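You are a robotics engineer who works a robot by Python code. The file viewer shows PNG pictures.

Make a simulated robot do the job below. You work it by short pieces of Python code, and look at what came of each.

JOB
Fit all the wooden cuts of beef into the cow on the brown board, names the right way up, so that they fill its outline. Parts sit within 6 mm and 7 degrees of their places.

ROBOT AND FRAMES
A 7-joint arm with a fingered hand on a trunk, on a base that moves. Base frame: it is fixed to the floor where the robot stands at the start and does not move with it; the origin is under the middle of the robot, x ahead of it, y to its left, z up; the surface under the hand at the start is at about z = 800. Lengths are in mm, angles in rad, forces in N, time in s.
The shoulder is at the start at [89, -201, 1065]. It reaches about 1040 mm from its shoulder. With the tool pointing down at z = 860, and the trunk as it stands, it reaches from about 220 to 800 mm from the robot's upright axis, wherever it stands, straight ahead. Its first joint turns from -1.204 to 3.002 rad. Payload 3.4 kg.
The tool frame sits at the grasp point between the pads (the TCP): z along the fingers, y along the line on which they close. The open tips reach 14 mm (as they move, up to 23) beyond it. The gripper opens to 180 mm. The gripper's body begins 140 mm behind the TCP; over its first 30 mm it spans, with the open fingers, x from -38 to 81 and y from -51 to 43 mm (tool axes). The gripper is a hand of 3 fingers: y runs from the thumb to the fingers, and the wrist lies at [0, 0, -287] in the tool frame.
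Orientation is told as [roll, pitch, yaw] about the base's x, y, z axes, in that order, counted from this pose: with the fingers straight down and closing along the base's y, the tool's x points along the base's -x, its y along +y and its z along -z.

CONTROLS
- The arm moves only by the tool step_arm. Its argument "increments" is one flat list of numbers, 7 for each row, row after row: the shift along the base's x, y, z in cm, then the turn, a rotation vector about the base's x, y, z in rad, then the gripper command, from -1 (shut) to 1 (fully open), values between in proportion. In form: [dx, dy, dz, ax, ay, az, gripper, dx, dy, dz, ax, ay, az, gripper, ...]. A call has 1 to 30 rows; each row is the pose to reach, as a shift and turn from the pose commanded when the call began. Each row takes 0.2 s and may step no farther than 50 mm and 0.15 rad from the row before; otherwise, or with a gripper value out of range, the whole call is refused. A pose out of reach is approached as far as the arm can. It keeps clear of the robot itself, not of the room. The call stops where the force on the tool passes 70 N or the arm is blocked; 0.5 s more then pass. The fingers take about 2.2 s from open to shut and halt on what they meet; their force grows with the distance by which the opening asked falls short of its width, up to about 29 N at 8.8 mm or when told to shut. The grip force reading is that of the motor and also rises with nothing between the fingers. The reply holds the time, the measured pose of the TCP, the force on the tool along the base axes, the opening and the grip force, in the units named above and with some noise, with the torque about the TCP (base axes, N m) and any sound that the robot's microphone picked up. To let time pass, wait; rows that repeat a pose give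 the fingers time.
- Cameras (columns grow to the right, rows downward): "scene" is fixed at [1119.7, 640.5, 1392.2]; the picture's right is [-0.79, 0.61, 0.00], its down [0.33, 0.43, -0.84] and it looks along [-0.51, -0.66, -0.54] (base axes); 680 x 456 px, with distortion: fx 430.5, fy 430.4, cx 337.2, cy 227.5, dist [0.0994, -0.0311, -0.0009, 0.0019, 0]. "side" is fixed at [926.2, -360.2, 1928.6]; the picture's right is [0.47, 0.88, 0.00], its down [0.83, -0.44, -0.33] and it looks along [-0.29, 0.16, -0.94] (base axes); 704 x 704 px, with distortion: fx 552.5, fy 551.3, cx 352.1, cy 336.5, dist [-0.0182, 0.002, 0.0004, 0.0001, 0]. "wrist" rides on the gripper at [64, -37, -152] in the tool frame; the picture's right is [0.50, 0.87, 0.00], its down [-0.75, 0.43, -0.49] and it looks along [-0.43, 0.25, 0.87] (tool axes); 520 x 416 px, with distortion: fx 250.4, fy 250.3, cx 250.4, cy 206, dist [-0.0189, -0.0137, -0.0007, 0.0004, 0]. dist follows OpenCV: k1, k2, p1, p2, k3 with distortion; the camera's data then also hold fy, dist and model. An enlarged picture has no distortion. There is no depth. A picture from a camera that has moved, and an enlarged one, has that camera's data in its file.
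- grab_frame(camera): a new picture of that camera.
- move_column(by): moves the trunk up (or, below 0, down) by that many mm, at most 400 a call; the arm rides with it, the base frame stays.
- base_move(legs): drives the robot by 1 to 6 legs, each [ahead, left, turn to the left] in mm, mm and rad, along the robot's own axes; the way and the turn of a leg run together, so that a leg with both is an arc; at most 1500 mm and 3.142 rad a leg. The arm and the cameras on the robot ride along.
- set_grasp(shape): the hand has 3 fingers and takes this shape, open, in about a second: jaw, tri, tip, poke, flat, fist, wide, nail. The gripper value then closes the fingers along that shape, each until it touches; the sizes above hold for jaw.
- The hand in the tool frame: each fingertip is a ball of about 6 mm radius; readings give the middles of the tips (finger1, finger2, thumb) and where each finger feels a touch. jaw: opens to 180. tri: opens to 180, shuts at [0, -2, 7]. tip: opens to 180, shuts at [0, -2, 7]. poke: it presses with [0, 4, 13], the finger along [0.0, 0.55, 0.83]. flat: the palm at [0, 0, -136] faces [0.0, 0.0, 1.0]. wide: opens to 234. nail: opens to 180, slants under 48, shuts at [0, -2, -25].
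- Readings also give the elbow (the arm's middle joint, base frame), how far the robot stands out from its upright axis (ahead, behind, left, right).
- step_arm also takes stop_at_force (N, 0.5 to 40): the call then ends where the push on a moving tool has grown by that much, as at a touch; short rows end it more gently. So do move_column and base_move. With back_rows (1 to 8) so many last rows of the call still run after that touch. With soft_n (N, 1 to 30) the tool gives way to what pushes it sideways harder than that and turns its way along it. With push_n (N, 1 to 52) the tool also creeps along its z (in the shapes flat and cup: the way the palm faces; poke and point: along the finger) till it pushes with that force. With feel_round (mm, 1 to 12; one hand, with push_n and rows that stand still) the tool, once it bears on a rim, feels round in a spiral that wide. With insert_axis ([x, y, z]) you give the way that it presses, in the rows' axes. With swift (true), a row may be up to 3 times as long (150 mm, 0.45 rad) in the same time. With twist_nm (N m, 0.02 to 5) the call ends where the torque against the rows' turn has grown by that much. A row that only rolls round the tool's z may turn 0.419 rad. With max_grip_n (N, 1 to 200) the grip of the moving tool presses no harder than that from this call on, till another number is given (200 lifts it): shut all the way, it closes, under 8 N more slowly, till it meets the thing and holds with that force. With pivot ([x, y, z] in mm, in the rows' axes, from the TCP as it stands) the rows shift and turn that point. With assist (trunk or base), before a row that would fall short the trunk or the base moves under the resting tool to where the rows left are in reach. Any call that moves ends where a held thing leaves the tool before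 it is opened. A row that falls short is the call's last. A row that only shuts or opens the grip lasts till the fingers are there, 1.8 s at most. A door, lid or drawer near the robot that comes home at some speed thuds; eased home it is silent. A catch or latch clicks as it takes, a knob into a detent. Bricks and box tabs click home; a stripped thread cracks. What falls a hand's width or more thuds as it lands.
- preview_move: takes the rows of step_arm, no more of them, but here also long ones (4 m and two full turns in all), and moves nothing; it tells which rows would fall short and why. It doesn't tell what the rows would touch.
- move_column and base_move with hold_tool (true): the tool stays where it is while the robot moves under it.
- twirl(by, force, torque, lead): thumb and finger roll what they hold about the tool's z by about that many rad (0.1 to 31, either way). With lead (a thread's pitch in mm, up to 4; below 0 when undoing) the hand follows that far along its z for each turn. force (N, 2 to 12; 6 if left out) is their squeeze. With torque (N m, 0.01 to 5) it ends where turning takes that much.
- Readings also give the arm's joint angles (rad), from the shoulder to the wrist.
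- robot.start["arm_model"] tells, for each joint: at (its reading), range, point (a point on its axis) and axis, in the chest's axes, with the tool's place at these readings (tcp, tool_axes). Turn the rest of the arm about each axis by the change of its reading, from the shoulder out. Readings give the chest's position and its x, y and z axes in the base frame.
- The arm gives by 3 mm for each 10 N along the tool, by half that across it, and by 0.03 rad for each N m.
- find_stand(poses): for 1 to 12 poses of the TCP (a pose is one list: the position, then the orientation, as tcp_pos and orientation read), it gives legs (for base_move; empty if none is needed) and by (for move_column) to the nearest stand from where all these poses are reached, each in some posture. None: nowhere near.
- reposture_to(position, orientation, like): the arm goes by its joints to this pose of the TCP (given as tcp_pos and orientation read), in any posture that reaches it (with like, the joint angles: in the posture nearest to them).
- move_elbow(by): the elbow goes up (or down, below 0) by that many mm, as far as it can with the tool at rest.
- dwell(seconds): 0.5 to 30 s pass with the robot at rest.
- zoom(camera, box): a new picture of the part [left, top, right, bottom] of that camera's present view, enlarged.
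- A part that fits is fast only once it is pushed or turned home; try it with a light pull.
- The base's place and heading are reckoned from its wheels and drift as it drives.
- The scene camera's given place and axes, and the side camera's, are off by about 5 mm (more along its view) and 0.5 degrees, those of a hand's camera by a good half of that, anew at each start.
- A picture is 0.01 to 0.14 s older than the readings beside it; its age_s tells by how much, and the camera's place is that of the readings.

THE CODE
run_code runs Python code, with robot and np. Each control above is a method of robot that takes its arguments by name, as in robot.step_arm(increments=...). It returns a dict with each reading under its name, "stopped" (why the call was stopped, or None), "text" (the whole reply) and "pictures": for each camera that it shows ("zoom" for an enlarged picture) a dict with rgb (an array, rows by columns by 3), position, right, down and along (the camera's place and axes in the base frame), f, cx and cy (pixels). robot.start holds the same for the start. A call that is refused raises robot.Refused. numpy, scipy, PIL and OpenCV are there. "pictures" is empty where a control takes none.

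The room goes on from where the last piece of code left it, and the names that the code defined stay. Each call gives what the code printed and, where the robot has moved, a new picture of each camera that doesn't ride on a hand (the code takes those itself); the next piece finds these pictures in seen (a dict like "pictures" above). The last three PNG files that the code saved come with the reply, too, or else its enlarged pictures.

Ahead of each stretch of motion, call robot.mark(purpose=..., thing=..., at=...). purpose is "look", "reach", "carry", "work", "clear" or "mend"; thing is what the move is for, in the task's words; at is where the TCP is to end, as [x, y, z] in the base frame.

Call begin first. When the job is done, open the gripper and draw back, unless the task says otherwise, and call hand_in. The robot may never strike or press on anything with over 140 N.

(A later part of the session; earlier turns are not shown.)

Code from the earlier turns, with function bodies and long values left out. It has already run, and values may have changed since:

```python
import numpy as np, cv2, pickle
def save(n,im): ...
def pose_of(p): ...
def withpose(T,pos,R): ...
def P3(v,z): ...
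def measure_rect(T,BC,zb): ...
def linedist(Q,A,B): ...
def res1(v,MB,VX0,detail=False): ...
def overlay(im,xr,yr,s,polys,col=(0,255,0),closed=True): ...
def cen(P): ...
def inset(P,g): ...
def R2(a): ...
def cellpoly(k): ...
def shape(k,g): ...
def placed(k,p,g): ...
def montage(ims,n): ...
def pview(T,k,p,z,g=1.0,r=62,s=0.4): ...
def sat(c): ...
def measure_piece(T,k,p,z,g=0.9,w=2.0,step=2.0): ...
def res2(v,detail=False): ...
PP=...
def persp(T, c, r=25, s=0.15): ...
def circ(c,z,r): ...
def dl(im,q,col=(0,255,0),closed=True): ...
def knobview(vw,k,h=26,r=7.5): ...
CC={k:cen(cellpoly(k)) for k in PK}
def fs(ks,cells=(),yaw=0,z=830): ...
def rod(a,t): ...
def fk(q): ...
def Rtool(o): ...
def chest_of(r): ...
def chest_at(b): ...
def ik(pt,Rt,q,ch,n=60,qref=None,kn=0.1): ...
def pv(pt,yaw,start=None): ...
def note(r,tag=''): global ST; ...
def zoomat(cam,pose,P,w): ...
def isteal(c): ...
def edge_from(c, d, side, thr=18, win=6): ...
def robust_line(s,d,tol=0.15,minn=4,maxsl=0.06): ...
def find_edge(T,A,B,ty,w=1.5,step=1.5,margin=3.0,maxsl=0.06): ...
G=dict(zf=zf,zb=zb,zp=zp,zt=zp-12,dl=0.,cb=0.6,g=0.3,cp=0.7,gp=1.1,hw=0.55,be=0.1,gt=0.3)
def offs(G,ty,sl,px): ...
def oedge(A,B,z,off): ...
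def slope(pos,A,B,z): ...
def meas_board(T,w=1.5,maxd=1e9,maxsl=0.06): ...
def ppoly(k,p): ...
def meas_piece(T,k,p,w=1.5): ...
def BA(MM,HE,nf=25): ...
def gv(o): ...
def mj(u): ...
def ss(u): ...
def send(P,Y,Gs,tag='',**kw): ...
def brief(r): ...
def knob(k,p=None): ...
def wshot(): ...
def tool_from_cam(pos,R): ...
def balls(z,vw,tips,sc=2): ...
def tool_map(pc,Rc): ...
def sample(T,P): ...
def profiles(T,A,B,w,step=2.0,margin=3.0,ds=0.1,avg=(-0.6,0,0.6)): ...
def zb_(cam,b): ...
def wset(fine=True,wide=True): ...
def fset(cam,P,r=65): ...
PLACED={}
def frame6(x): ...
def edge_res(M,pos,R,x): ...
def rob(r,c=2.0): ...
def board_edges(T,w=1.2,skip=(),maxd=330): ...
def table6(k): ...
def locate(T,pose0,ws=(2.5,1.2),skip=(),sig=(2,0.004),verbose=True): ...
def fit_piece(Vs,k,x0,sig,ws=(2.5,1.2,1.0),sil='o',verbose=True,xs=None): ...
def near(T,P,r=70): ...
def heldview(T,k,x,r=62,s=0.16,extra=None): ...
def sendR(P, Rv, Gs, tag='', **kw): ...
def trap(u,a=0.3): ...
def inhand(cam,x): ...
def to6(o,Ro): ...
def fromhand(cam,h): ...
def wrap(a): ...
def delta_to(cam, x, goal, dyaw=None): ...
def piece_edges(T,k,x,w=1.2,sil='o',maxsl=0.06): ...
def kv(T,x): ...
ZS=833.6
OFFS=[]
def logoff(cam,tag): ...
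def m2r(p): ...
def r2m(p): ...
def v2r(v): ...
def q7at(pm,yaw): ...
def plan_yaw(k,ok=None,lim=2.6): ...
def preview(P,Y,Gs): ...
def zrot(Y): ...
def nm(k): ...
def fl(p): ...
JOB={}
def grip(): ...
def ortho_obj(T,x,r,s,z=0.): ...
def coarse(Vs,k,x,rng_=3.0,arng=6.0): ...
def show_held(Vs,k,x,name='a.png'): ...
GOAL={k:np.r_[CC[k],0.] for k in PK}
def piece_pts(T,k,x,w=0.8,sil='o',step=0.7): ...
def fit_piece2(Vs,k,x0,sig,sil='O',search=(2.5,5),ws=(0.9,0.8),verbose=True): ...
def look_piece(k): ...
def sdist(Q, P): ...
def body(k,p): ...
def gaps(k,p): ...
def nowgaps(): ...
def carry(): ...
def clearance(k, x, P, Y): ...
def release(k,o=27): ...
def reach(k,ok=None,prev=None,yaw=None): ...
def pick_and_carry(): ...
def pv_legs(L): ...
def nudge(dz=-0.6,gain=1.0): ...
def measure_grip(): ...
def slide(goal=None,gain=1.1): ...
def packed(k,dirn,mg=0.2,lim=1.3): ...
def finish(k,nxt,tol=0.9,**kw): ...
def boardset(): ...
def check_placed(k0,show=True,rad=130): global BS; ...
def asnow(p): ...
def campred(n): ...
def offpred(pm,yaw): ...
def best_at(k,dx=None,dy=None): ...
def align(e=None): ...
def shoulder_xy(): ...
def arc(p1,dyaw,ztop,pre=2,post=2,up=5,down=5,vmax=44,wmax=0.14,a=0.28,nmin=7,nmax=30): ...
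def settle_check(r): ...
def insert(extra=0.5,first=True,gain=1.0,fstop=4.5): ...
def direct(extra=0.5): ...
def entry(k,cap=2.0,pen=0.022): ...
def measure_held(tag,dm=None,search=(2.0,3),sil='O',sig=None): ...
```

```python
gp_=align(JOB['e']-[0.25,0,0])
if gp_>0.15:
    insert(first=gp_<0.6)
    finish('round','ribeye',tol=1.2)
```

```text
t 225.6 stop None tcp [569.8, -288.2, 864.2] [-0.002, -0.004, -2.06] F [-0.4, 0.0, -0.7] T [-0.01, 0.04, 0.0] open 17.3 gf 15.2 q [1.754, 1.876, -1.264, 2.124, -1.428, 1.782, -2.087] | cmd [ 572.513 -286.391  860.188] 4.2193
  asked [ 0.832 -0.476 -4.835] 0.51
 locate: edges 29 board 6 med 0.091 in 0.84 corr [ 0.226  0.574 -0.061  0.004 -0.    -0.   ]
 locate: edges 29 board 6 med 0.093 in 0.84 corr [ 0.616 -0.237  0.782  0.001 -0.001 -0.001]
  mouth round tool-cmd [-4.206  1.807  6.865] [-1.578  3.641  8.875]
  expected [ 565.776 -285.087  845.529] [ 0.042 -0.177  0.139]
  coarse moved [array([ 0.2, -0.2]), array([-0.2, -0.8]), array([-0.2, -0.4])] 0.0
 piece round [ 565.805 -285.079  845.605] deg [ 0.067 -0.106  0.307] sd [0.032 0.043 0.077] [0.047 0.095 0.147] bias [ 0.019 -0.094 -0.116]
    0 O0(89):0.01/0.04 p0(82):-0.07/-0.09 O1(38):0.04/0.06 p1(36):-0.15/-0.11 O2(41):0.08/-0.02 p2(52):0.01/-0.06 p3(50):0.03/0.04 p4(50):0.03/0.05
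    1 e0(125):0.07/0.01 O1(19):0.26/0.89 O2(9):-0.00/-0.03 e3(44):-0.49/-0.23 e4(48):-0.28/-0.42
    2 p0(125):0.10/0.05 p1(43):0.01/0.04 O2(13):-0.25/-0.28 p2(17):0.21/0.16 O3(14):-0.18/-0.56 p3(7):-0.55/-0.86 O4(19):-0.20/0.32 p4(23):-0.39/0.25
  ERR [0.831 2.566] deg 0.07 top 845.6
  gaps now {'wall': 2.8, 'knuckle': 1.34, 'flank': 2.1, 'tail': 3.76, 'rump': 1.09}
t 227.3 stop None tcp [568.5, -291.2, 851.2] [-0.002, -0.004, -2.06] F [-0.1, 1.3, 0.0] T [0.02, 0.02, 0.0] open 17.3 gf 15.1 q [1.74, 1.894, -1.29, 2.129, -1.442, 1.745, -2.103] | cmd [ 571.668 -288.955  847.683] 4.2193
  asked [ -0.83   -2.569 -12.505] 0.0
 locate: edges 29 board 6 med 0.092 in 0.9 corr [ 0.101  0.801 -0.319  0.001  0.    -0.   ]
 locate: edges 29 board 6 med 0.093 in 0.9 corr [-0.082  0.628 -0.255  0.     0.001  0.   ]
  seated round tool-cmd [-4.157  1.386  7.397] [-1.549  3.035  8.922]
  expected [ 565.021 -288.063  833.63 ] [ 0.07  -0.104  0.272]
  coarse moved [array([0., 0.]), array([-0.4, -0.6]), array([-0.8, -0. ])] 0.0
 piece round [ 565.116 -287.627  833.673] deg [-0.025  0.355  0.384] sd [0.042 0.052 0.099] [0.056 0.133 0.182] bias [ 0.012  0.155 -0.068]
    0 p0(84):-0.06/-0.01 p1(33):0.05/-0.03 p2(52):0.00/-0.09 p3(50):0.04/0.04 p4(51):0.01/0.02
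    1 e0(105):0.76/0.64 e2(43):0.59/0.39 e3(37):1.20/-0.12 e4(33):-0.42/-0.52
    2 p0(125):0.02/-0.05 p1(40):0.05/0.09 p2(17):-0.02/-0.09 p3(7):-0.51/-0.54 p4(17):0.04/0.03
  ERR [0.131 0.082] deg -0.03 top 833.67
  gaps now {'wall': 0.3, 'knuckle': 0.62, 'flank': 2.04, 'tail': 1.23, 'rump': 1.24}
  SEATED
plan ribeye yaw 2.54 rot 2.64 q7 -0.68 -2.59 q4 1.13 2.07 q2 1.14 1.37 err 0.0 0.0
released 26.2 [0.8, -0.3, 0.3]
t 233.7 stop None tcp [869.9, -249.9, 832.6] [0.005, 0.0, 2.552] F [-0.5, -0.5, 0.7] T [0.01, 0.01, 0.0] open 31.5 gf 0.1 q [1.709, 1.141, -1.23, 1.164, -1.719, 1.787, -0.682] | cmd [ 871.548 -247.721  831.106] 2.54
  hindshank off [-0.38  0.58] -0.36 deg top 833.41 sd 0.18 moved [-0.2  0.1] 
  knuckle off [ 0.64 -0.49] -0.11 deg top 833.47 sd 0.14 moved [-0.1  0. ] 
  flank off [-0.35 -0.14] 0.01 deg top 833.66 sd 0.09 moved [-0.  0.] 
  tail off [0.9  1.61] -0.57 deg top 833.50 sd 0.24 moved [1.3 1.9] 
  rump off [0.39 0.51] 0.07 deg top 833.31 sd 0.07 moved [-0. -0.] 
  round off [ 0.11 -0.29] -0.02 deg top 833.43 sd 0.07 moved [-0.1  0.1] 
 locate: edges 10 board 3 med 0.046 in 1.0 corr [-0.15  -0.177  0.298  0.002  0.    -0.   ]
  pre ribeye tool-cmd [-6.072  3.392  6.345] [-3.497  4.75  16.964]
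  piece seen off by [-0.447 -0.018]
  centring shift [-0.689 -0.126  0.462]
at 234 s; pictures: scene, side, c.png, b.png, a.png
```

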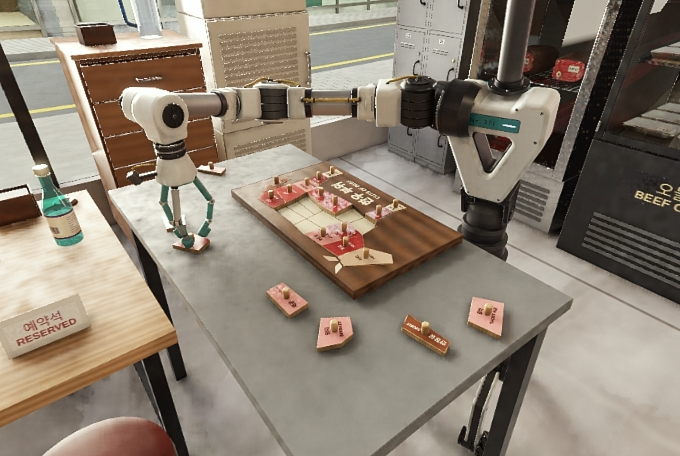

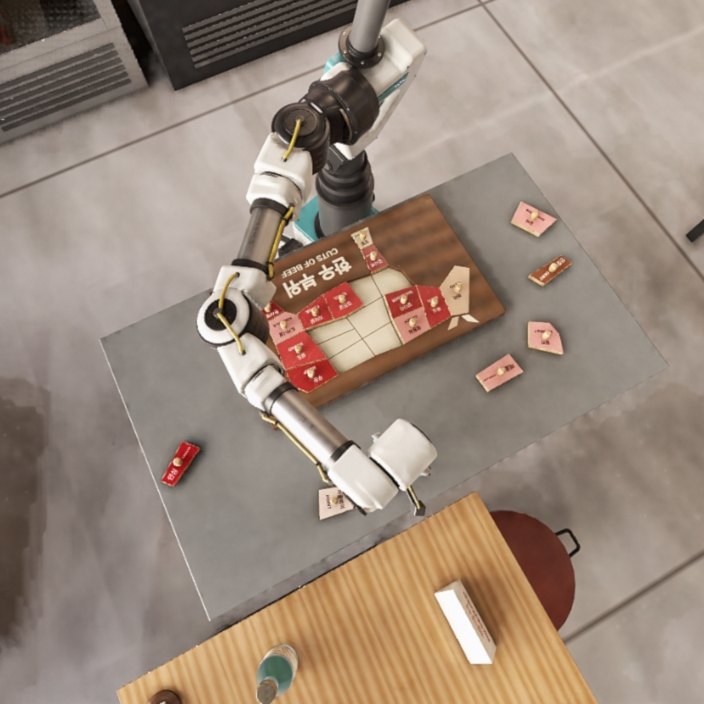

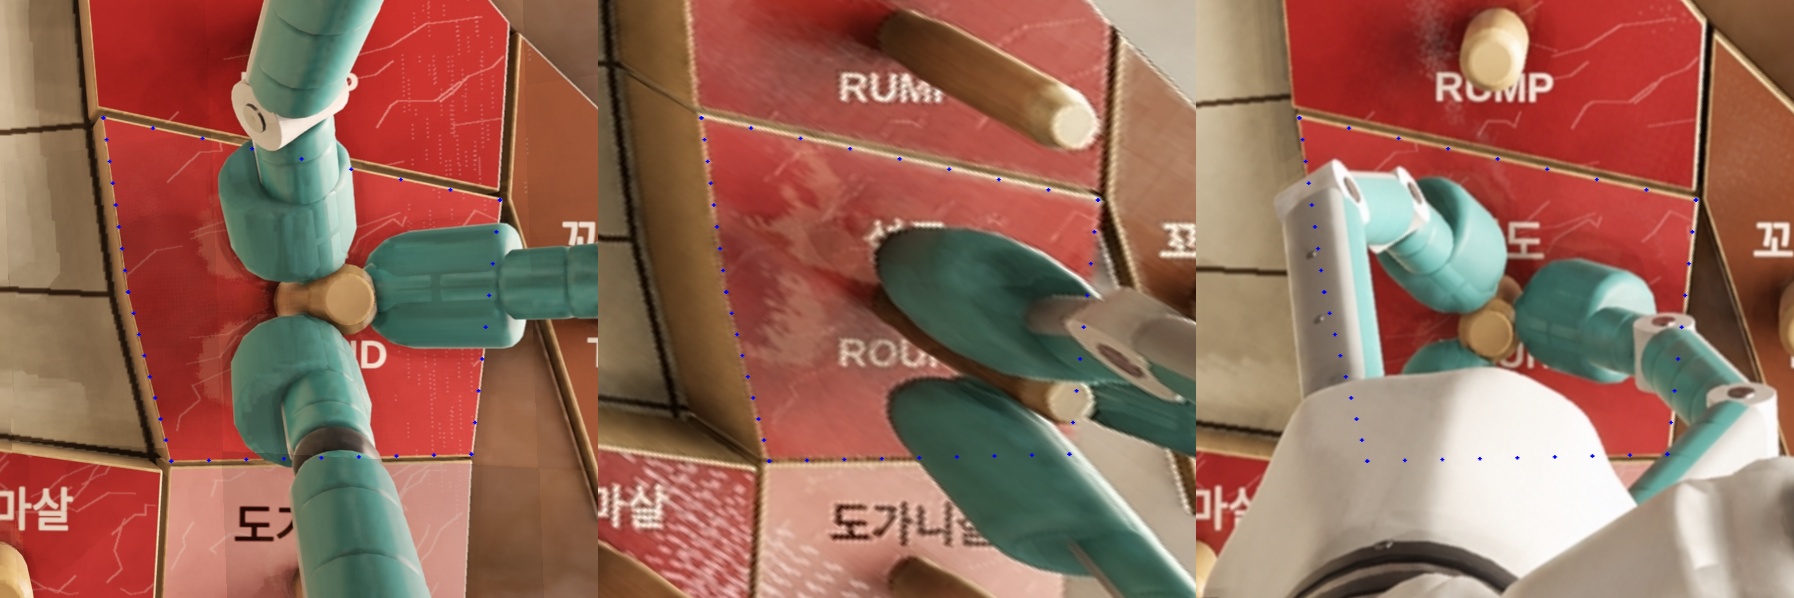

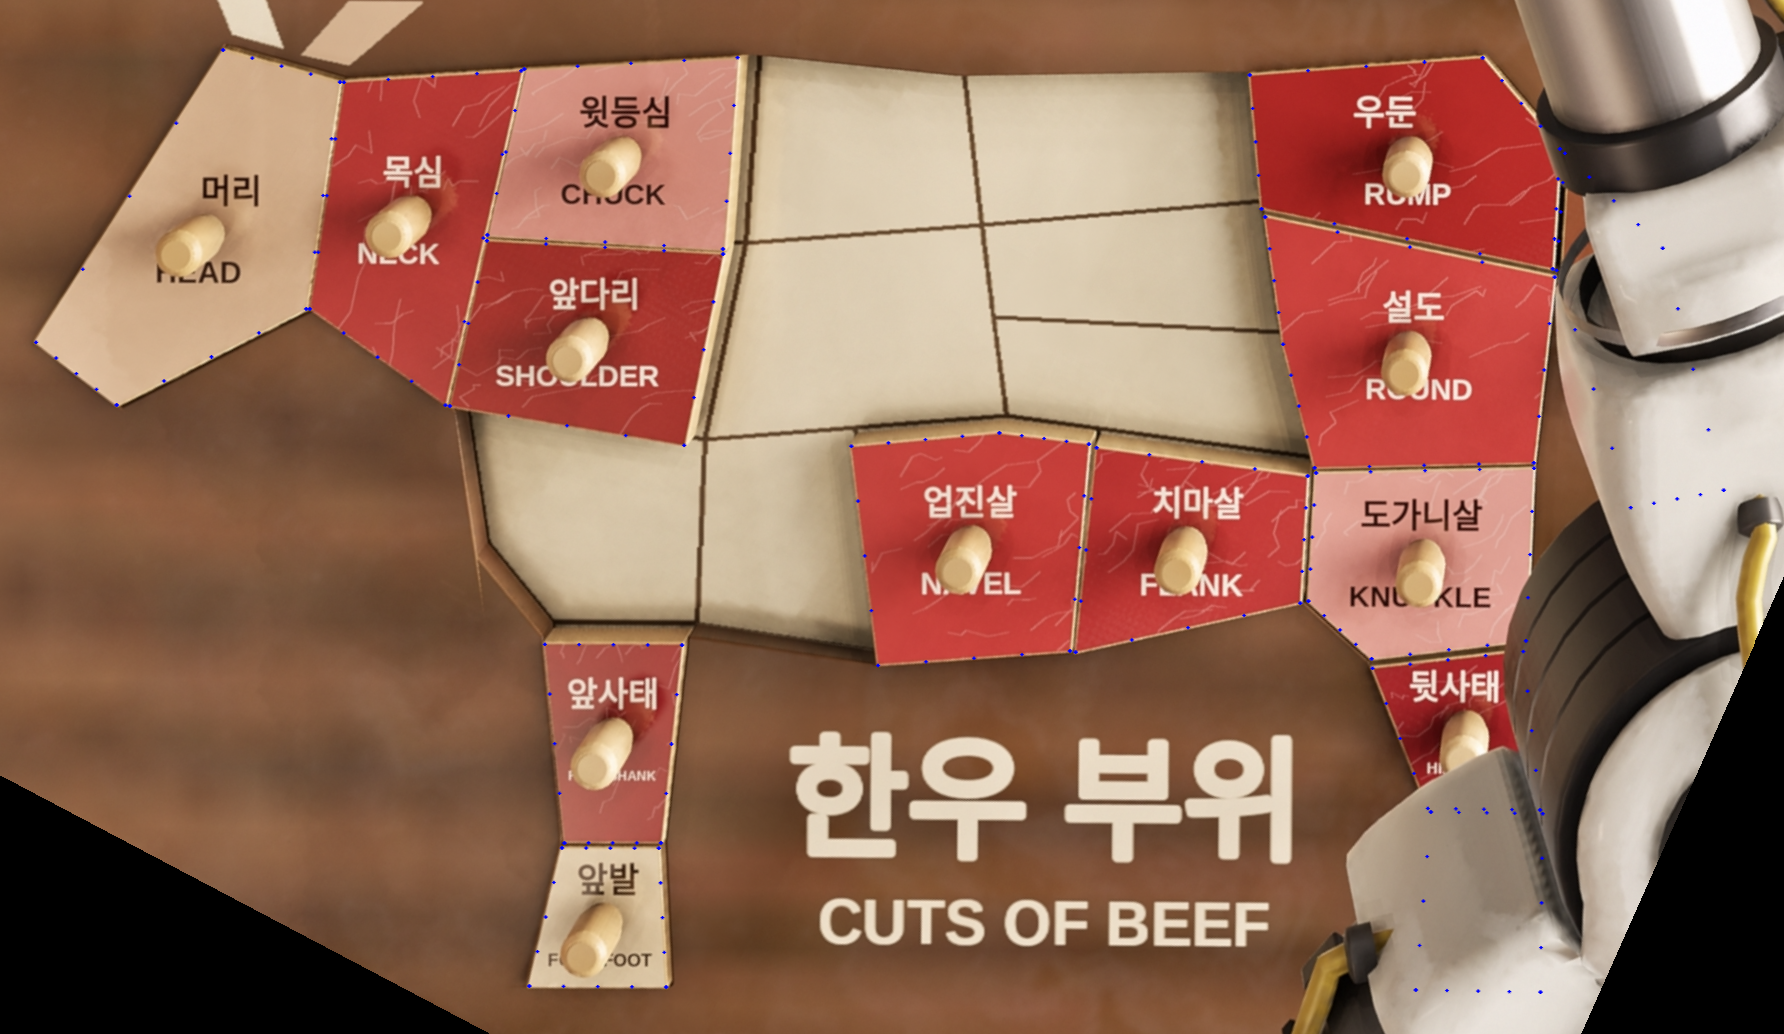

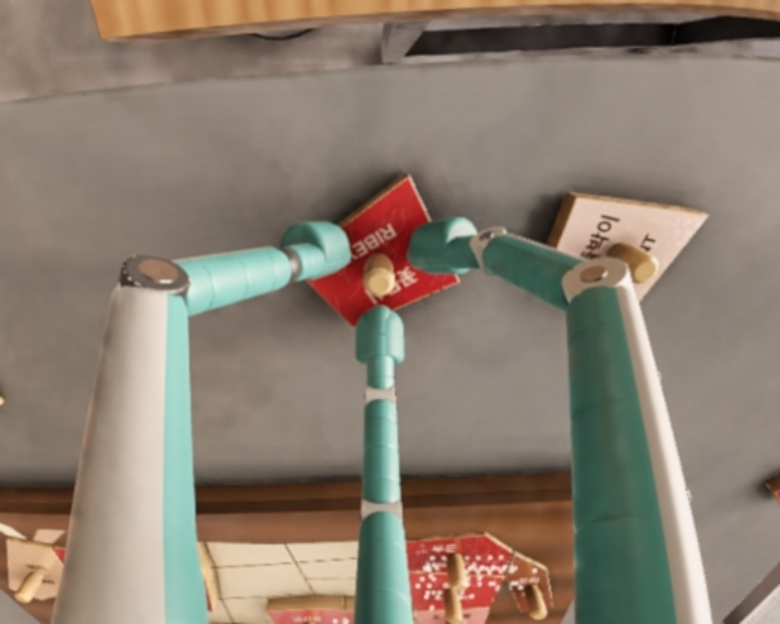

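```python
PLACED['tail']=np.r_[CC['tail']+[-0.38,-0.25],ZS,-0.001,0,0]
PLACED['hindshank']=np.r_[CC['hindshank']+[-0.28,0.5],ZS,-0.004,0,0]
packed('ribeye',(0.6,1),mg=0.25,lim=1.9); pick_and_carry()
```

```text
goal ribeye [0.439 1.872] 0.2
t 235.3 stop None tcp [869.7, -250.1, 832.5] [0.008, -0.002, 2.553] F [0.7, 0.5, 0.2] T [-0.01, -0.04, 0.01] open 17.9 gf 15.2 q [1.709, 1.141, -1.23, 1.164, -1.719, 1.787, -0.682] | cmd [ 871.548 -247.721  831.106] 2.54
  touch [[6.0, 3.2, 5.4], [-5.3, 1.6, 5.2], [-0.2, -8.2, 4.4]]
 locate: edges 4 board 1 med 0.039 in 1.0 corr [-0.503  0.268 -0.135  0.001  0.001  0.001]
  grip ribeye tool-cmd [-6.113  3.755  6.546] [-4.567  4.142 16.821]
  coarse moved [array([ 0. , -0.4]), array([ 0.1, -1.1]), array([0. , 0.5])] -1.0
 piece ribeye [ 866.287 -242.852  817.49 ] deg [-151.947    0.019   -0.206] sd [0.056 0.045 0.081] [0.118 0.15  0.179] bias [-0.014  0.121 -0.006]
    0 O0(41):0.02/0.07 p0(34):-0.08/-0.04 O1(36):0.01/0.07 p1(35):-0.01/0.02 p2(61):-0.06/-0.02 p3(38):-0.03/0.06
    1 O0(33):0.02/-0.29 e1(40):-0.07/-0.02 e2(62):0.29/0.48 O3(40):0.16/0.17
    2 O2(6):0.68/0.67 p2(5):-0.70/-0.46
  piece in tool [ 0.113 -1.522 20.154] turned by -0.81
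  entry offset [-1.749  0.055] 0.01 {'wall': 2.0, 'chuck': 2.27, 'shoulder': 2.19} | at goal {'wall': 0.25, 'chuck': 2.2, 'shoulder': 2.15}
t 241.7 stop None tcp [626.0, -120.9, 866.9] [-0.001, 0.003, -1.08] F [0.6, 0.6, -0.3] T [-0.01, 0.02, 0.01] open 17.2 gf 15.3 q [1.716, 1.353, -1.185, 2.093, -1.445, 1.834, -2.58] | cmd [ 628.818 -118.951  863.43 ] 5.1957
 locate: edges 32 board 7 med 0.09 in 0.86 corr [-0.597  1.093 -1.108  0.002  0.002 -0.   ]
  hover ribeye tool-cmd [-6.405  1.199  7.577] [ 3.003  0.937 12.285]
  expected [ 621.001 -118.315  850.853] [-0.046  0.13   0.577]
  coarse moved [array([-1.4,  0.4]), array([-1.4, -0.2]), array([-1.4, -0.2])] -1.0
 piece ribeye [ 619.828 -118.403  850.794] deg [-0.888  0.152 -0.74 ] sd [0.041 0.043 0.074] [0.1   0.129 0.178] bias [ 0.018 -0.069  0.005]
    0 O0(41):0.04/0.04 p0(42):-0.04/-0.05 O1(35):0.06/0.01 p1(34):-0.06/-0.07 p2(65):0.01/0.01 p3(38):-0.01/0.05
    1 e0(82):0.03/0.02 O1(10):0.13/0.42 O2(41):-0.10/-0.29 e3(71):-0.06/-0.22
    2 p0(54):-0.09/-0.06 p1(47):0.07/0.09
  ERR [-3.04  -0.291] deg -1.09 top 850.79
  gaps now {'wall': 2.74, 'chuck': 2.32, 'shoulder': 2.07}
at 242 s; pictures: scene, side, c.png, a.png
```

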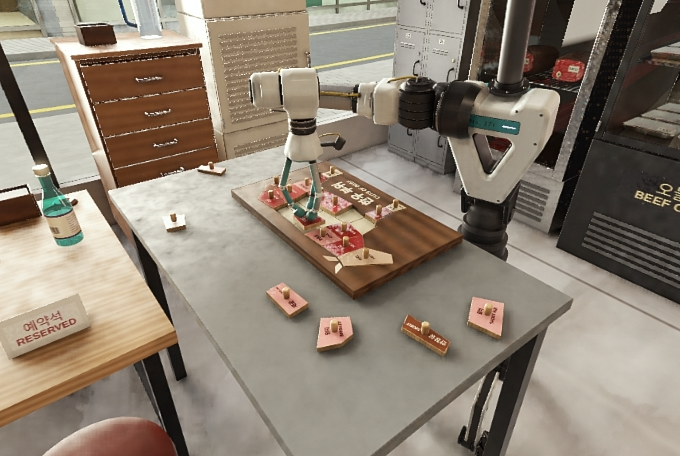

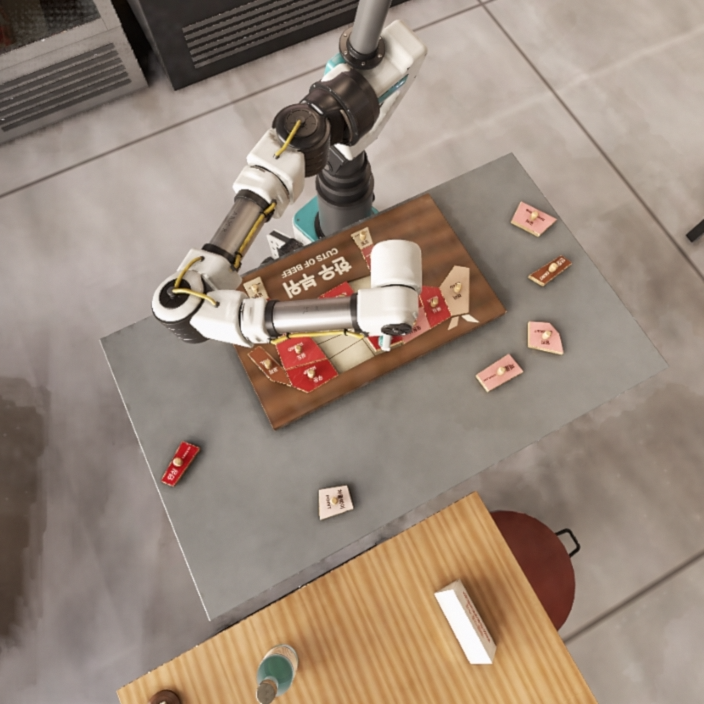

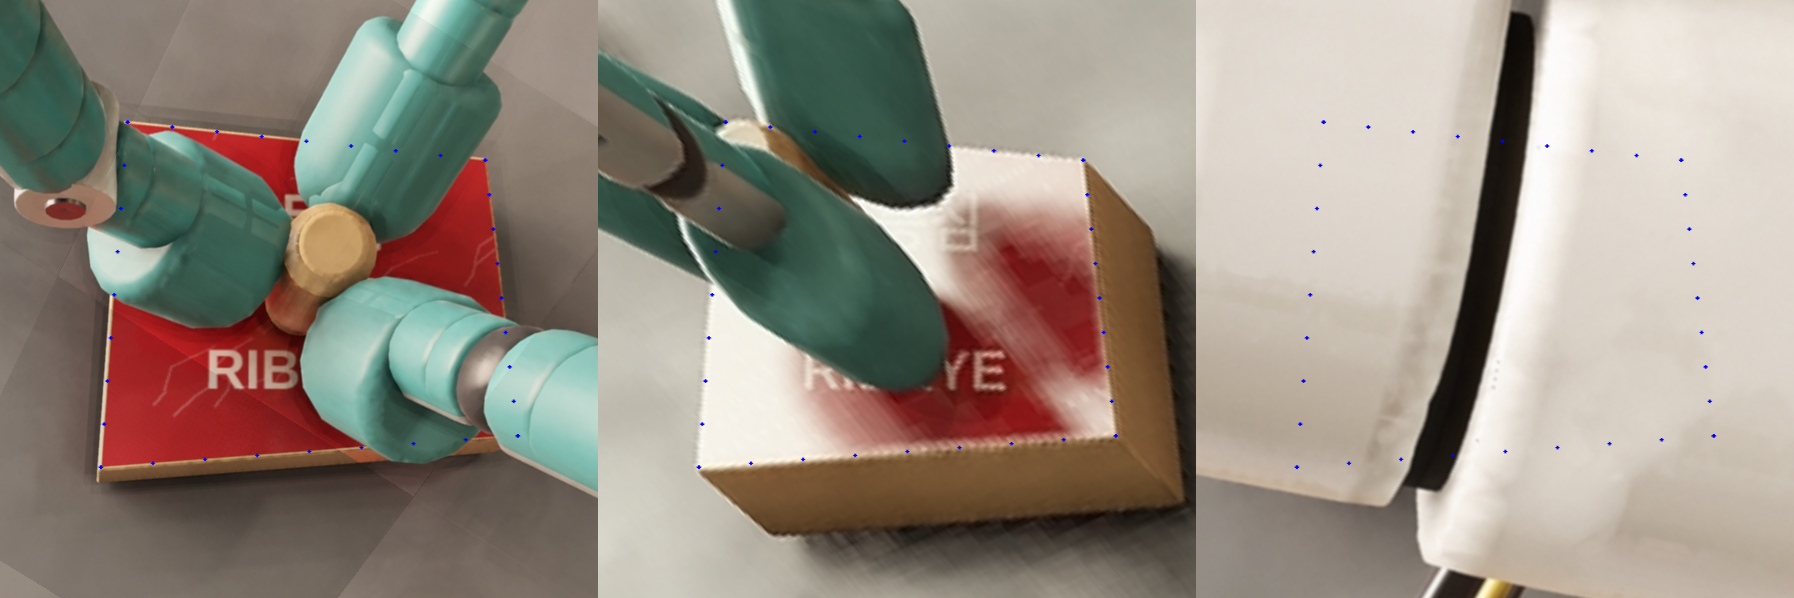

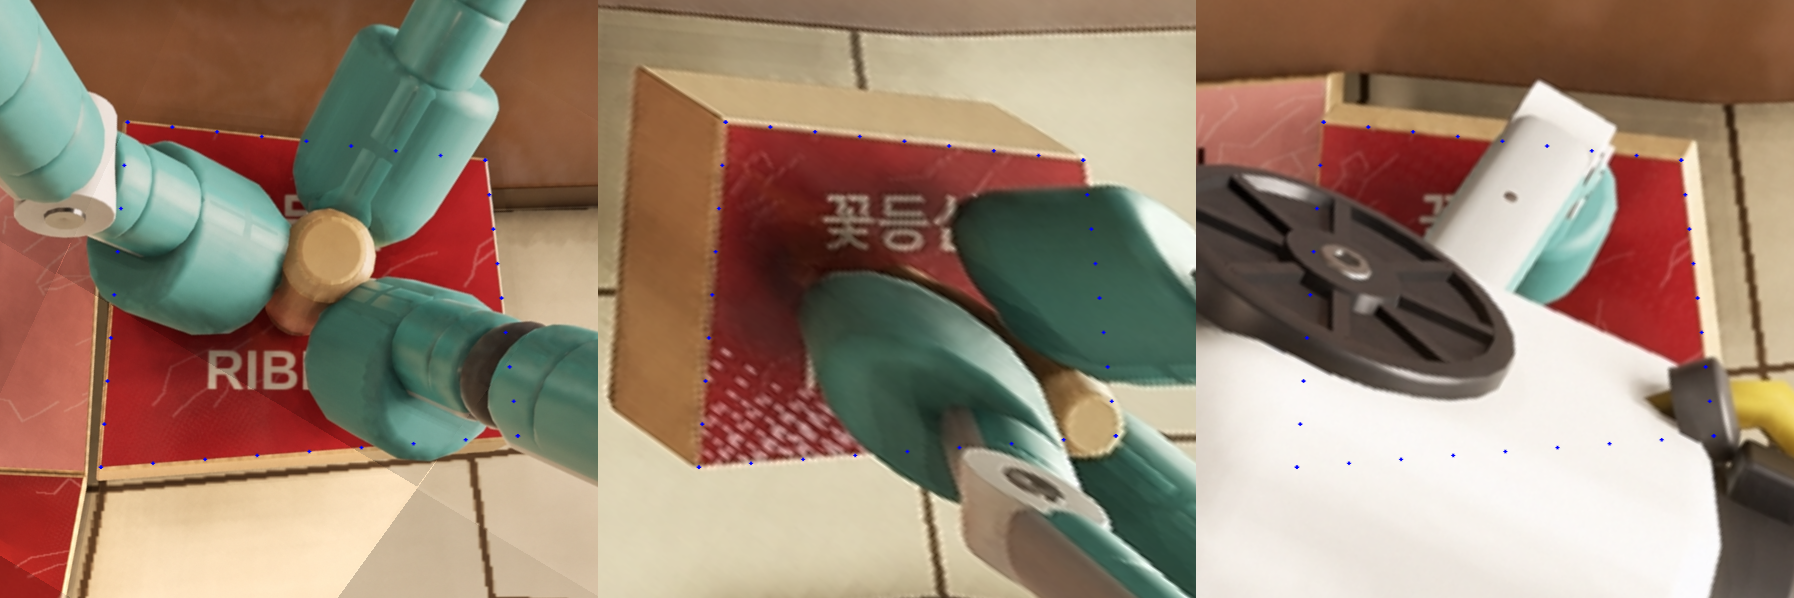

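```python
direct(); finish('ribeye','striploin',tol=1.2)
```

```text
gaps now {'wall': 2.74, 'chuck': 2.32, 'shoulder': 2.07}
t 243.6 stop None tcp [629.7, -121.5, 850.1] [0.002, 0.003, -1.06] F [-0.1, -0.6, 1.0] T [0.02, 0.07, 0.01] open 17.2 gf 15.3 q [1.681, 1.358, -1.197, 2.093, -1.475, 1.798, -2.613] | cmd [ 631.847 -118.63   845.736] 5.2147
  asked [  3.028   0.339 -17.694] 1.09
 locate: edges 30 board 6 med 0.065 in 0.85 corr [-0.077  1.454 -0.524  0.002  0.     0.001]
 locate: edges 32 board 6 med 0.076 in 0.83 corr [ 0.109  0.778 -0.024 -0.    -0.    -0.001]
  seated ribeye tool-cmd [-5.742  0.897  8.013] [ 2.199  0.912 12.966]
  expected [ 623.535 -118.452  833.536] [ 0.241  0.122 -0.742]
  coarse moved [array([-0.6, -0.2]), array([-0.8,  0.2]), array([-1.2, -0.2])] -1.0
 piece ribeye [ 622.814 -118.967  833.513] deg [-0.589 -0.123 -0.196] sd [0.046 0.043 0.082] [0.104 0.166 0.213] bias [-0.021  0.061 -0.075]
    0 p0(41):0.00/0.00 p1(33):-0.01/0.04 p2(67):-0.05/-0.04 p3(38):0.00/0.07
    1 e0(82):-0.15/-0.09 e1(8):0.03/-1.03 e2(38):0.13/0.18 e3(46):0.67/0.87
    2 p0(54):-0.16/-0.09 p1(47):0.17/0.16 p3(16):-0.49/-0.03
  ERR [-0.13  -0.894] deg -0.79 top 833.51
  gaps now {'wall': 0.04, 'chuck': 2.83, 'shoulder': 2.72}
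  SEATED
plan striploin yaw 4.94 rot 0.0 q7 -2.43 -2.58 q4 1.39 2.05 q2 0.74 1.56 err 0.0 0.0
released 26.7 [0.6, -0.2, -0.5]
t 248.0 stop None tcp [804.3, 57.4, 835.1] [0.005, -0.004, -1.334] F [0.4, 0.2, 0.0] T [0.02, 0.0, -0.01] open 31.1 gf 0.1 q [1.787, 0.735, -1.372, 1.407, -1.628, 1.751, -2.417] | cmd [805.196  59.218 831.519] 4.94
  navel off [ 0.62 -0.04] 1.19 deg top 833.59 sd 0.11 moved [0.6 0.2] 
  chuck off [0.69 2.6 ] 0.19 deg top 833.66 sd 0.17 moved [ 0.1 -0.3] 
  shoulder off [1.07 2.3 ] 0.30 deg top 833.63 sd 0.08 moved [-0.  -0.1] 
  ribeye off [0.39 1.29] 0.30 deg top 833.46 sd 0.19 moved [0.1 0.3] 
 locate: edges 7 board 1 med 0.046 in 1.0 corr [-2.097  0.314  2.286  0.001 -0.001  0.002]
  pre striploin tool-cmd [-8.581 -0.325  4.521] [-3.766 -7.338 14.202]
  piece seen off by [-3.003 -0.585]
  centring shift [-2.356  1.861  1.873]
at 248 s; pictures: scene, side, c.png, b.png, a.png
```

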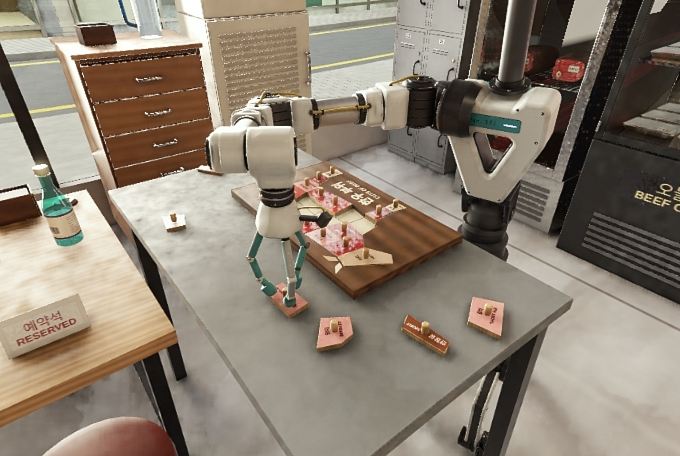

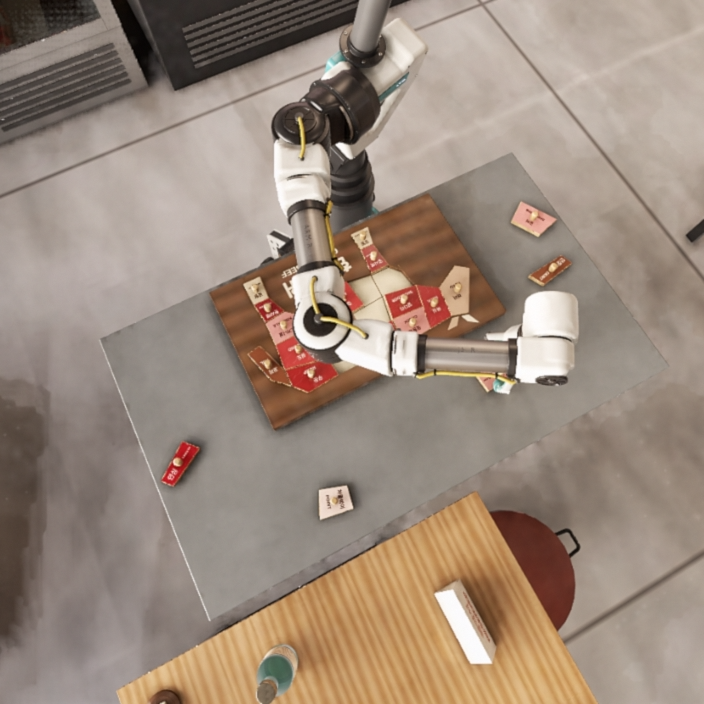

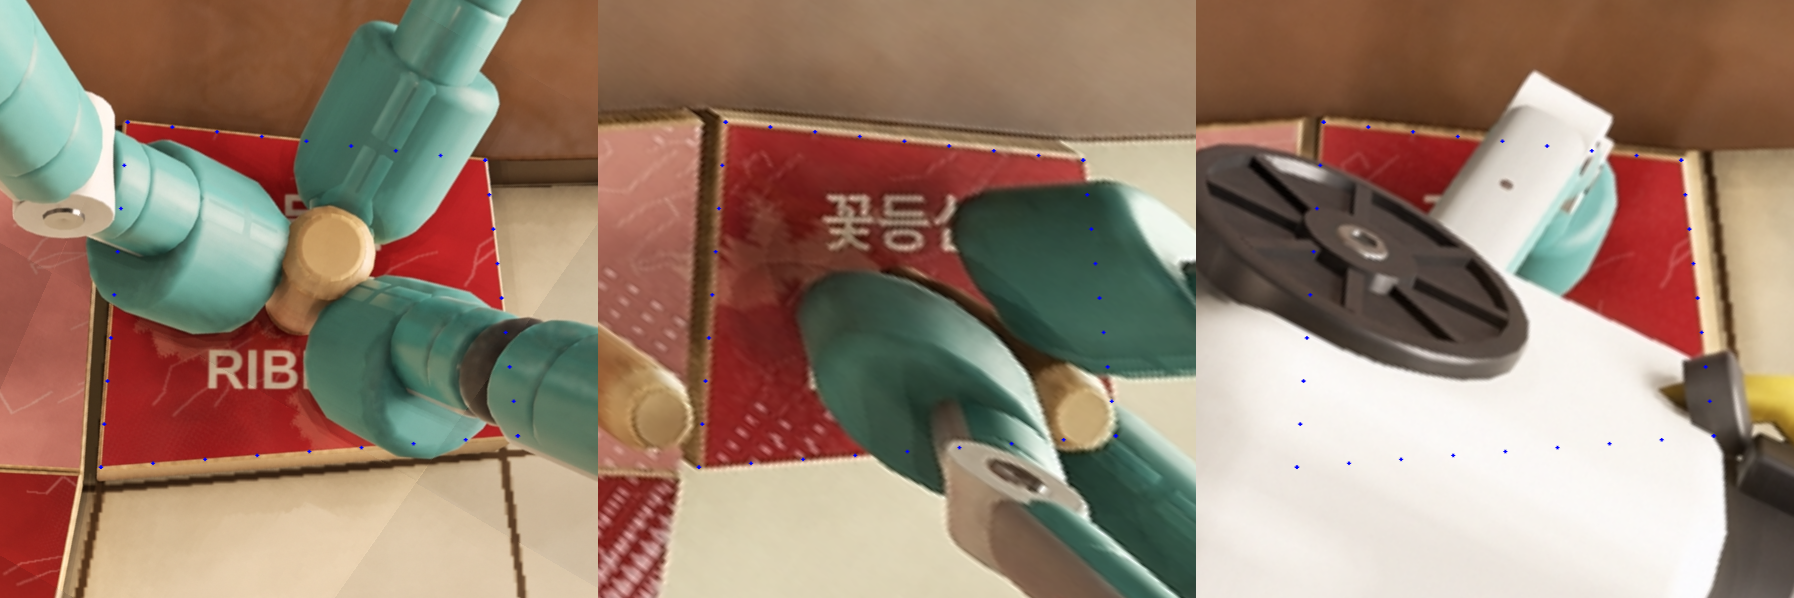

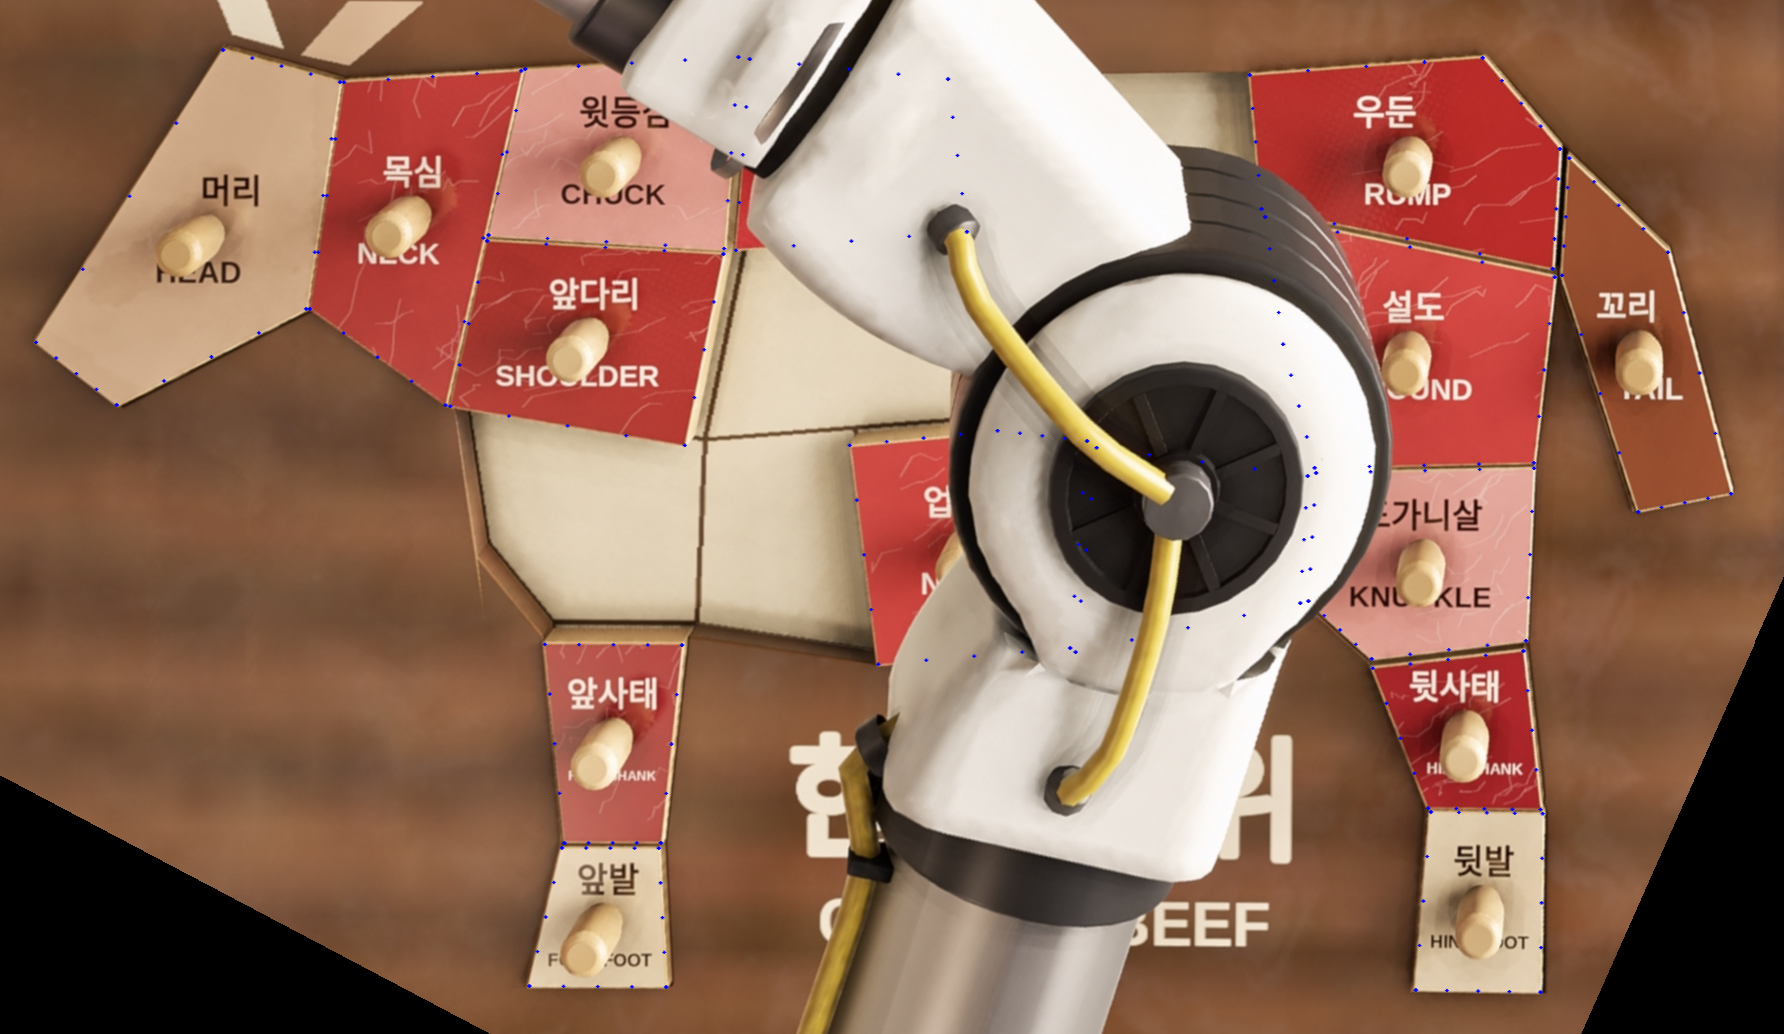

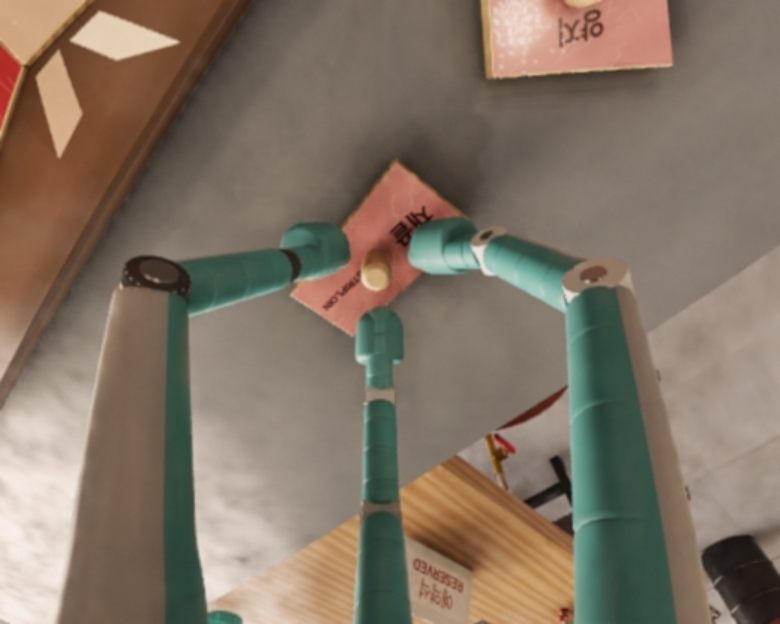

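```python
PLACED['navel']=np.r_[CC['navel']+[0.02,-0.28],ZS,np.radians(0.66),0,0]
PLACED['chuck']=np.r_[CC['chuck']+[0.6,2.85],ZS,0.001,0,0]
PLACED['shoulder']=np.r_[CC['shoulder']+[1.1,2.4],ZS,0.004,0,0]
T=wset(); V=[withpose(T,*JOB['cam']),fset('scene',table6('striploin')[:3],r=50),fset('side',table6('striploin')[:3],r=50)]
show_held(V,'striploin',table6('striploin'))
x,sd=fit_piece2(BS,'ribeye',PLACED['ribeye'],[1,1,.2,.03,.002,.002],sil=None,search=(1.2,1.5))
```

```text
  coarse moved [array([ 0.2, -0.2]), array([-1. ,  0.2])] -0.5
 piece ribeye [ 623.192 -118.559  833.535] deg [ 0.774 -0.015 -0.051] sd [0.167 0.148 0.141] [0.209 0.111 0.112] bias [-0.138 -0.049]
    0 p2(15):-0.10/-0.06 p3(34):0.08/-0.22
    1 e0(12):-1.21/-1.17 e3(67):0.29/-0.07
at 248 s; pictures: a.png
```

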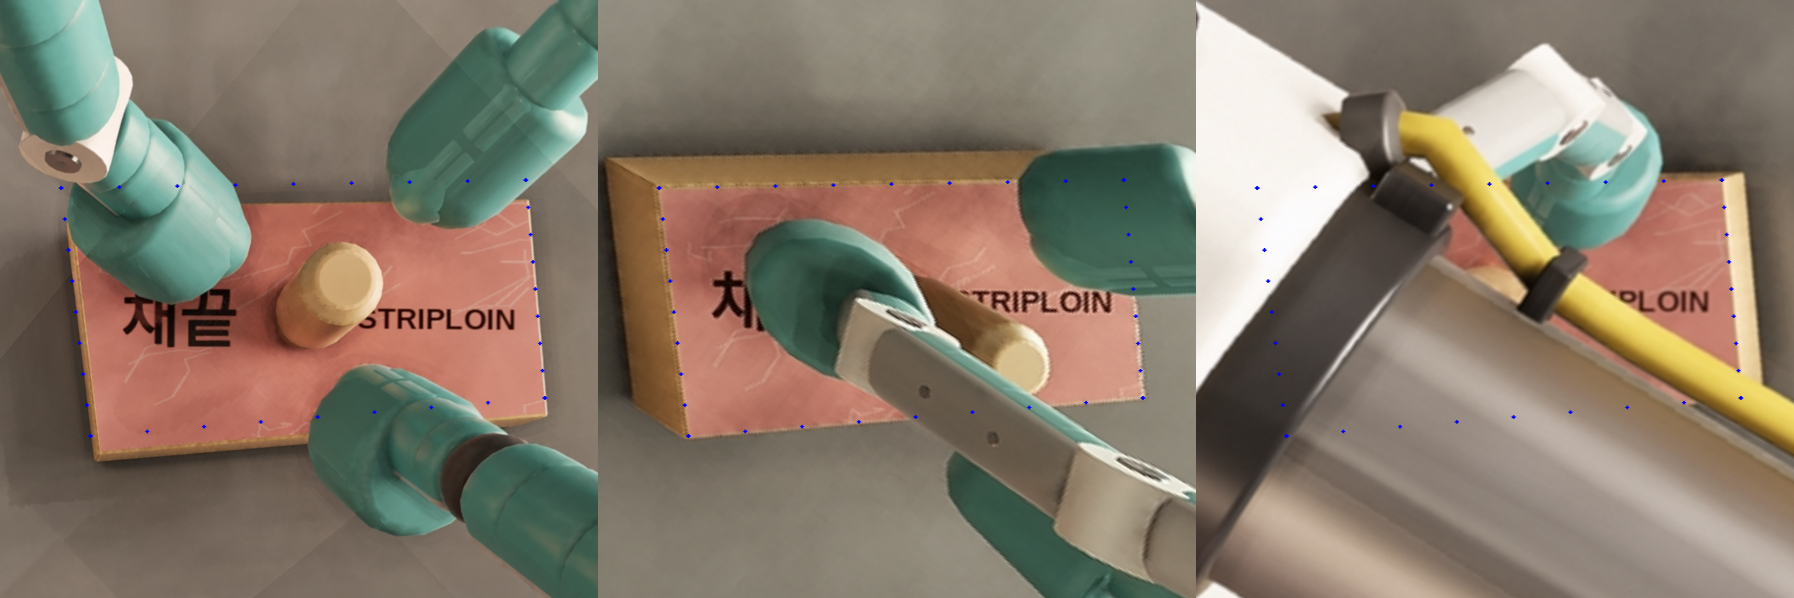

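```python
def look_piece(k):
    T=wset(fine=False); n=pose_of(T[0]); c0=campred(n); cands=[]
    x=coarse([withpose(T,*c0)],k,table6(k),5.0,1.0); sh=np.r_[PP[k][:2]-x[:2],0]
    for p0,ws in ((c0,(4,2,1.2)),((c0[0]+sh,c0[1]),(2.0,1.5,1.2))):
        cam,sets=locate(T,p0,ws=ws,sig=(3,0.003)); r=np.concatenate([edge_res(M,*cam,x_).ravel() for M,x_ in sets]); cands.append(((abs(r)<0.25).sum(),cam))
    cam=max(cands,key=lambda c:c[0])[1]; logoff(cam,'pre '+k)
    x=coarse([withpose(T,*cam)],k,table6(k),3.0,1.0); print('  piece seen off by',x[:2]-PP[k][:2])
    tm,Rm=tool_map(*cam); d=np.r_[x[:2]-(tm+Rm@np.array([-0.2,-0.8,0]))[:2],G['zp']+21.3-tm[2]]; print('  centring shift',d)
    JOB.update(cam=cam,d=d,x=x); save('a.png',cv2.resize(wshot()['rgb'],None,fx=1.5,fy=1.5))
print(OFFS[-1][0]); OFFS.pop()
look_piece('striploin')
PLACED['ribeye']=np.r_[CC['ribeye']+[0.35,1.15],ZS,0.0,0,0]
```

```text
pre striploin
 locate: edges 8 board 2 med 0.074 in 0.88 corr [-2.064  0.034  2.371 -0.001 -0.001  0.001]
 locate: edges 9 board 3 med 0.076 in 0.89 corr [ 0.495 -0.262 -2.199 -0.001 -0.001 -0.001]
  pre striploin tool-cmd [-6.168  2.041  8.205] [-5.921 -6.847 16.743]
  piece seen off by [0. 0.]
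  centring shift [-1.767  0.082 -1.811]
at 248 s; pictures: a.png
```

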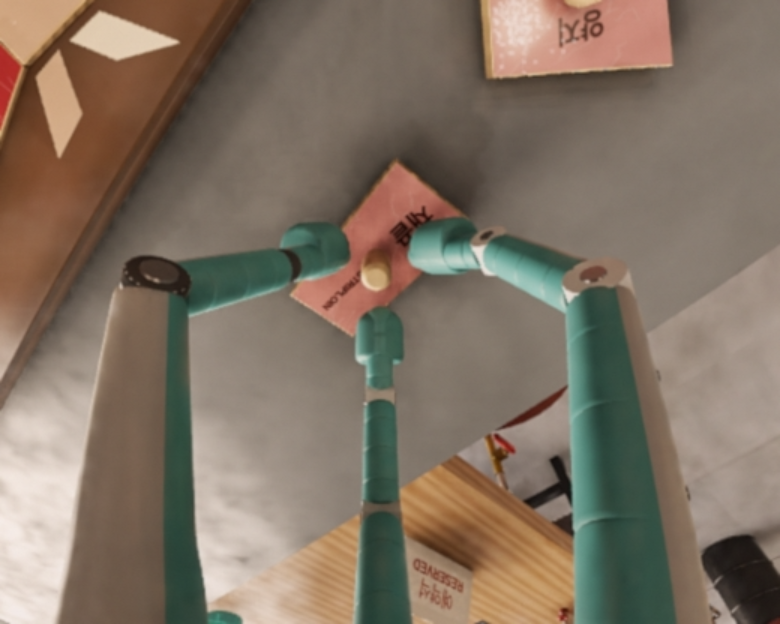

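```python
JOB['d'][2]=-1.4
packed('striploin',(1,0),mg=0.25,lim=0.6); GOAL['striploin'][1]+=0.5; pick_and_carry()
```

```text
goal striploin [0.347 0.005] -0.0
t 249.4 stop None tcp [802.3, 57.8, 833.3] [0.005, -0.004, -1.334] F [0.3, -0.2, 0.0] T [-0.01, 0.0, -0.03] open 17.7 gf 14.6 q [1.784, 0.737, -1.372, 1.414, -1.628, 1.747, -2.412] | cmd [803.43   59.31  830.119] 4.94
  touch [[5.9, 2.3, 4.6], [-5.3, 3.0, 5.4], [0.0, -6.9, 5.2]]
 locate: edges 7 board 3 med 0.075 in 1.0 corr [-1.136 -0.616  0.415 -0.001  0.004  0.003]
  grip striploin tool-cmd [-6.589  1.887  7.616] [ -3.022 -11.226  16.16 ]
  coarse moved [array([ 0.4, -0.4]), array([ 0.4, -0.2]), array([1.8, 0.2])] 0.0
 piece striploin [796.215  60.455 817.177] deg [-0.46  -0.214  1.055] sd [0.06  0.07  0.119] [0.121 0.131 0.305] bias [ 0.096  0.039 -0.065]
    0 O0(19):0.02/-0.08 O1(54):0.08/0.04 p2(49):-0.05/-0.03 p3(59):0.00/0.03
    1 e0(70):0.20/0.34 O1(15):-0.19/-0.11 O2(74):-0.04/0.12 e3(63):0.02/0.18
    2 e1(51):-0.32/-0.26
  piece in tool [-0.456 -0.997 20.551] turned by -0.18
  entry offset [-1.27   0.208] 0.0 {'wall': 1.51, 'rump': 1.48, 'round': 2.4, 'ribeye': 1.48} | at goal {'wall': 0.24, 'rump': 1.16, 'round': 2.66, 'ribeye': 1.84}
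t 252.9 stop None tcp [627.2, -201.3, 867.3] [-0.003, 0.001, -1.334] F [0.2, 0.7, -1.1] T [-0.01, 0.0, 0.03] open 17.9 gf 15.4 q [1.761, 1.557, -1.26, 2.058, -1.45, 1.806, -2.567] | cmd [ 630.425 -197.099  863.09 ] 4.948
 locate: edges 31 board 5 med 0.055 in 0.82 corr [-0.587  0.158  1.443  0.002 -0.001  0.   ]
  hover striploin tool-cmd [-5.704  0.893  5.607] [-1.192  2.409  7.649]
  expected [ 623.814 -196.914  848.149] [-0.485 -0.114  1.838]
  coarse moved [array([-0.2, -0.6]), array([-0.4, -0.6]), array([-0.2, -0.2])] -0.5
 piece striploin [ 623.745 -197.138  848.399] deg [-0.974 -0.339  1.826] sd [0.062 0.063 0.093] [0.123 0.123 0.244] bias [0.049 0.047 0.05 ]
    0 O0(17):0.02/-0.07 O1(54):0.02/-0.01 p2(51):0.00/0.02 p3(63):0.01/0.04
    1 e0(73):0.46/0.37 O1(13):0.27/0.10 O2(60):-0.05/-0.03 e3(61):-0.39/-0.10
    2 O3(18):0.01/0.06
  ERR [-1.991 -0.904] deg -0.97 top 848.4
  gaps now {'wall': 1.6, 'rump': 0.12, 'round': 1.66, 'ribeye': 2.19}
at 253 s; pictures: scene, side, c.png, a.png
```

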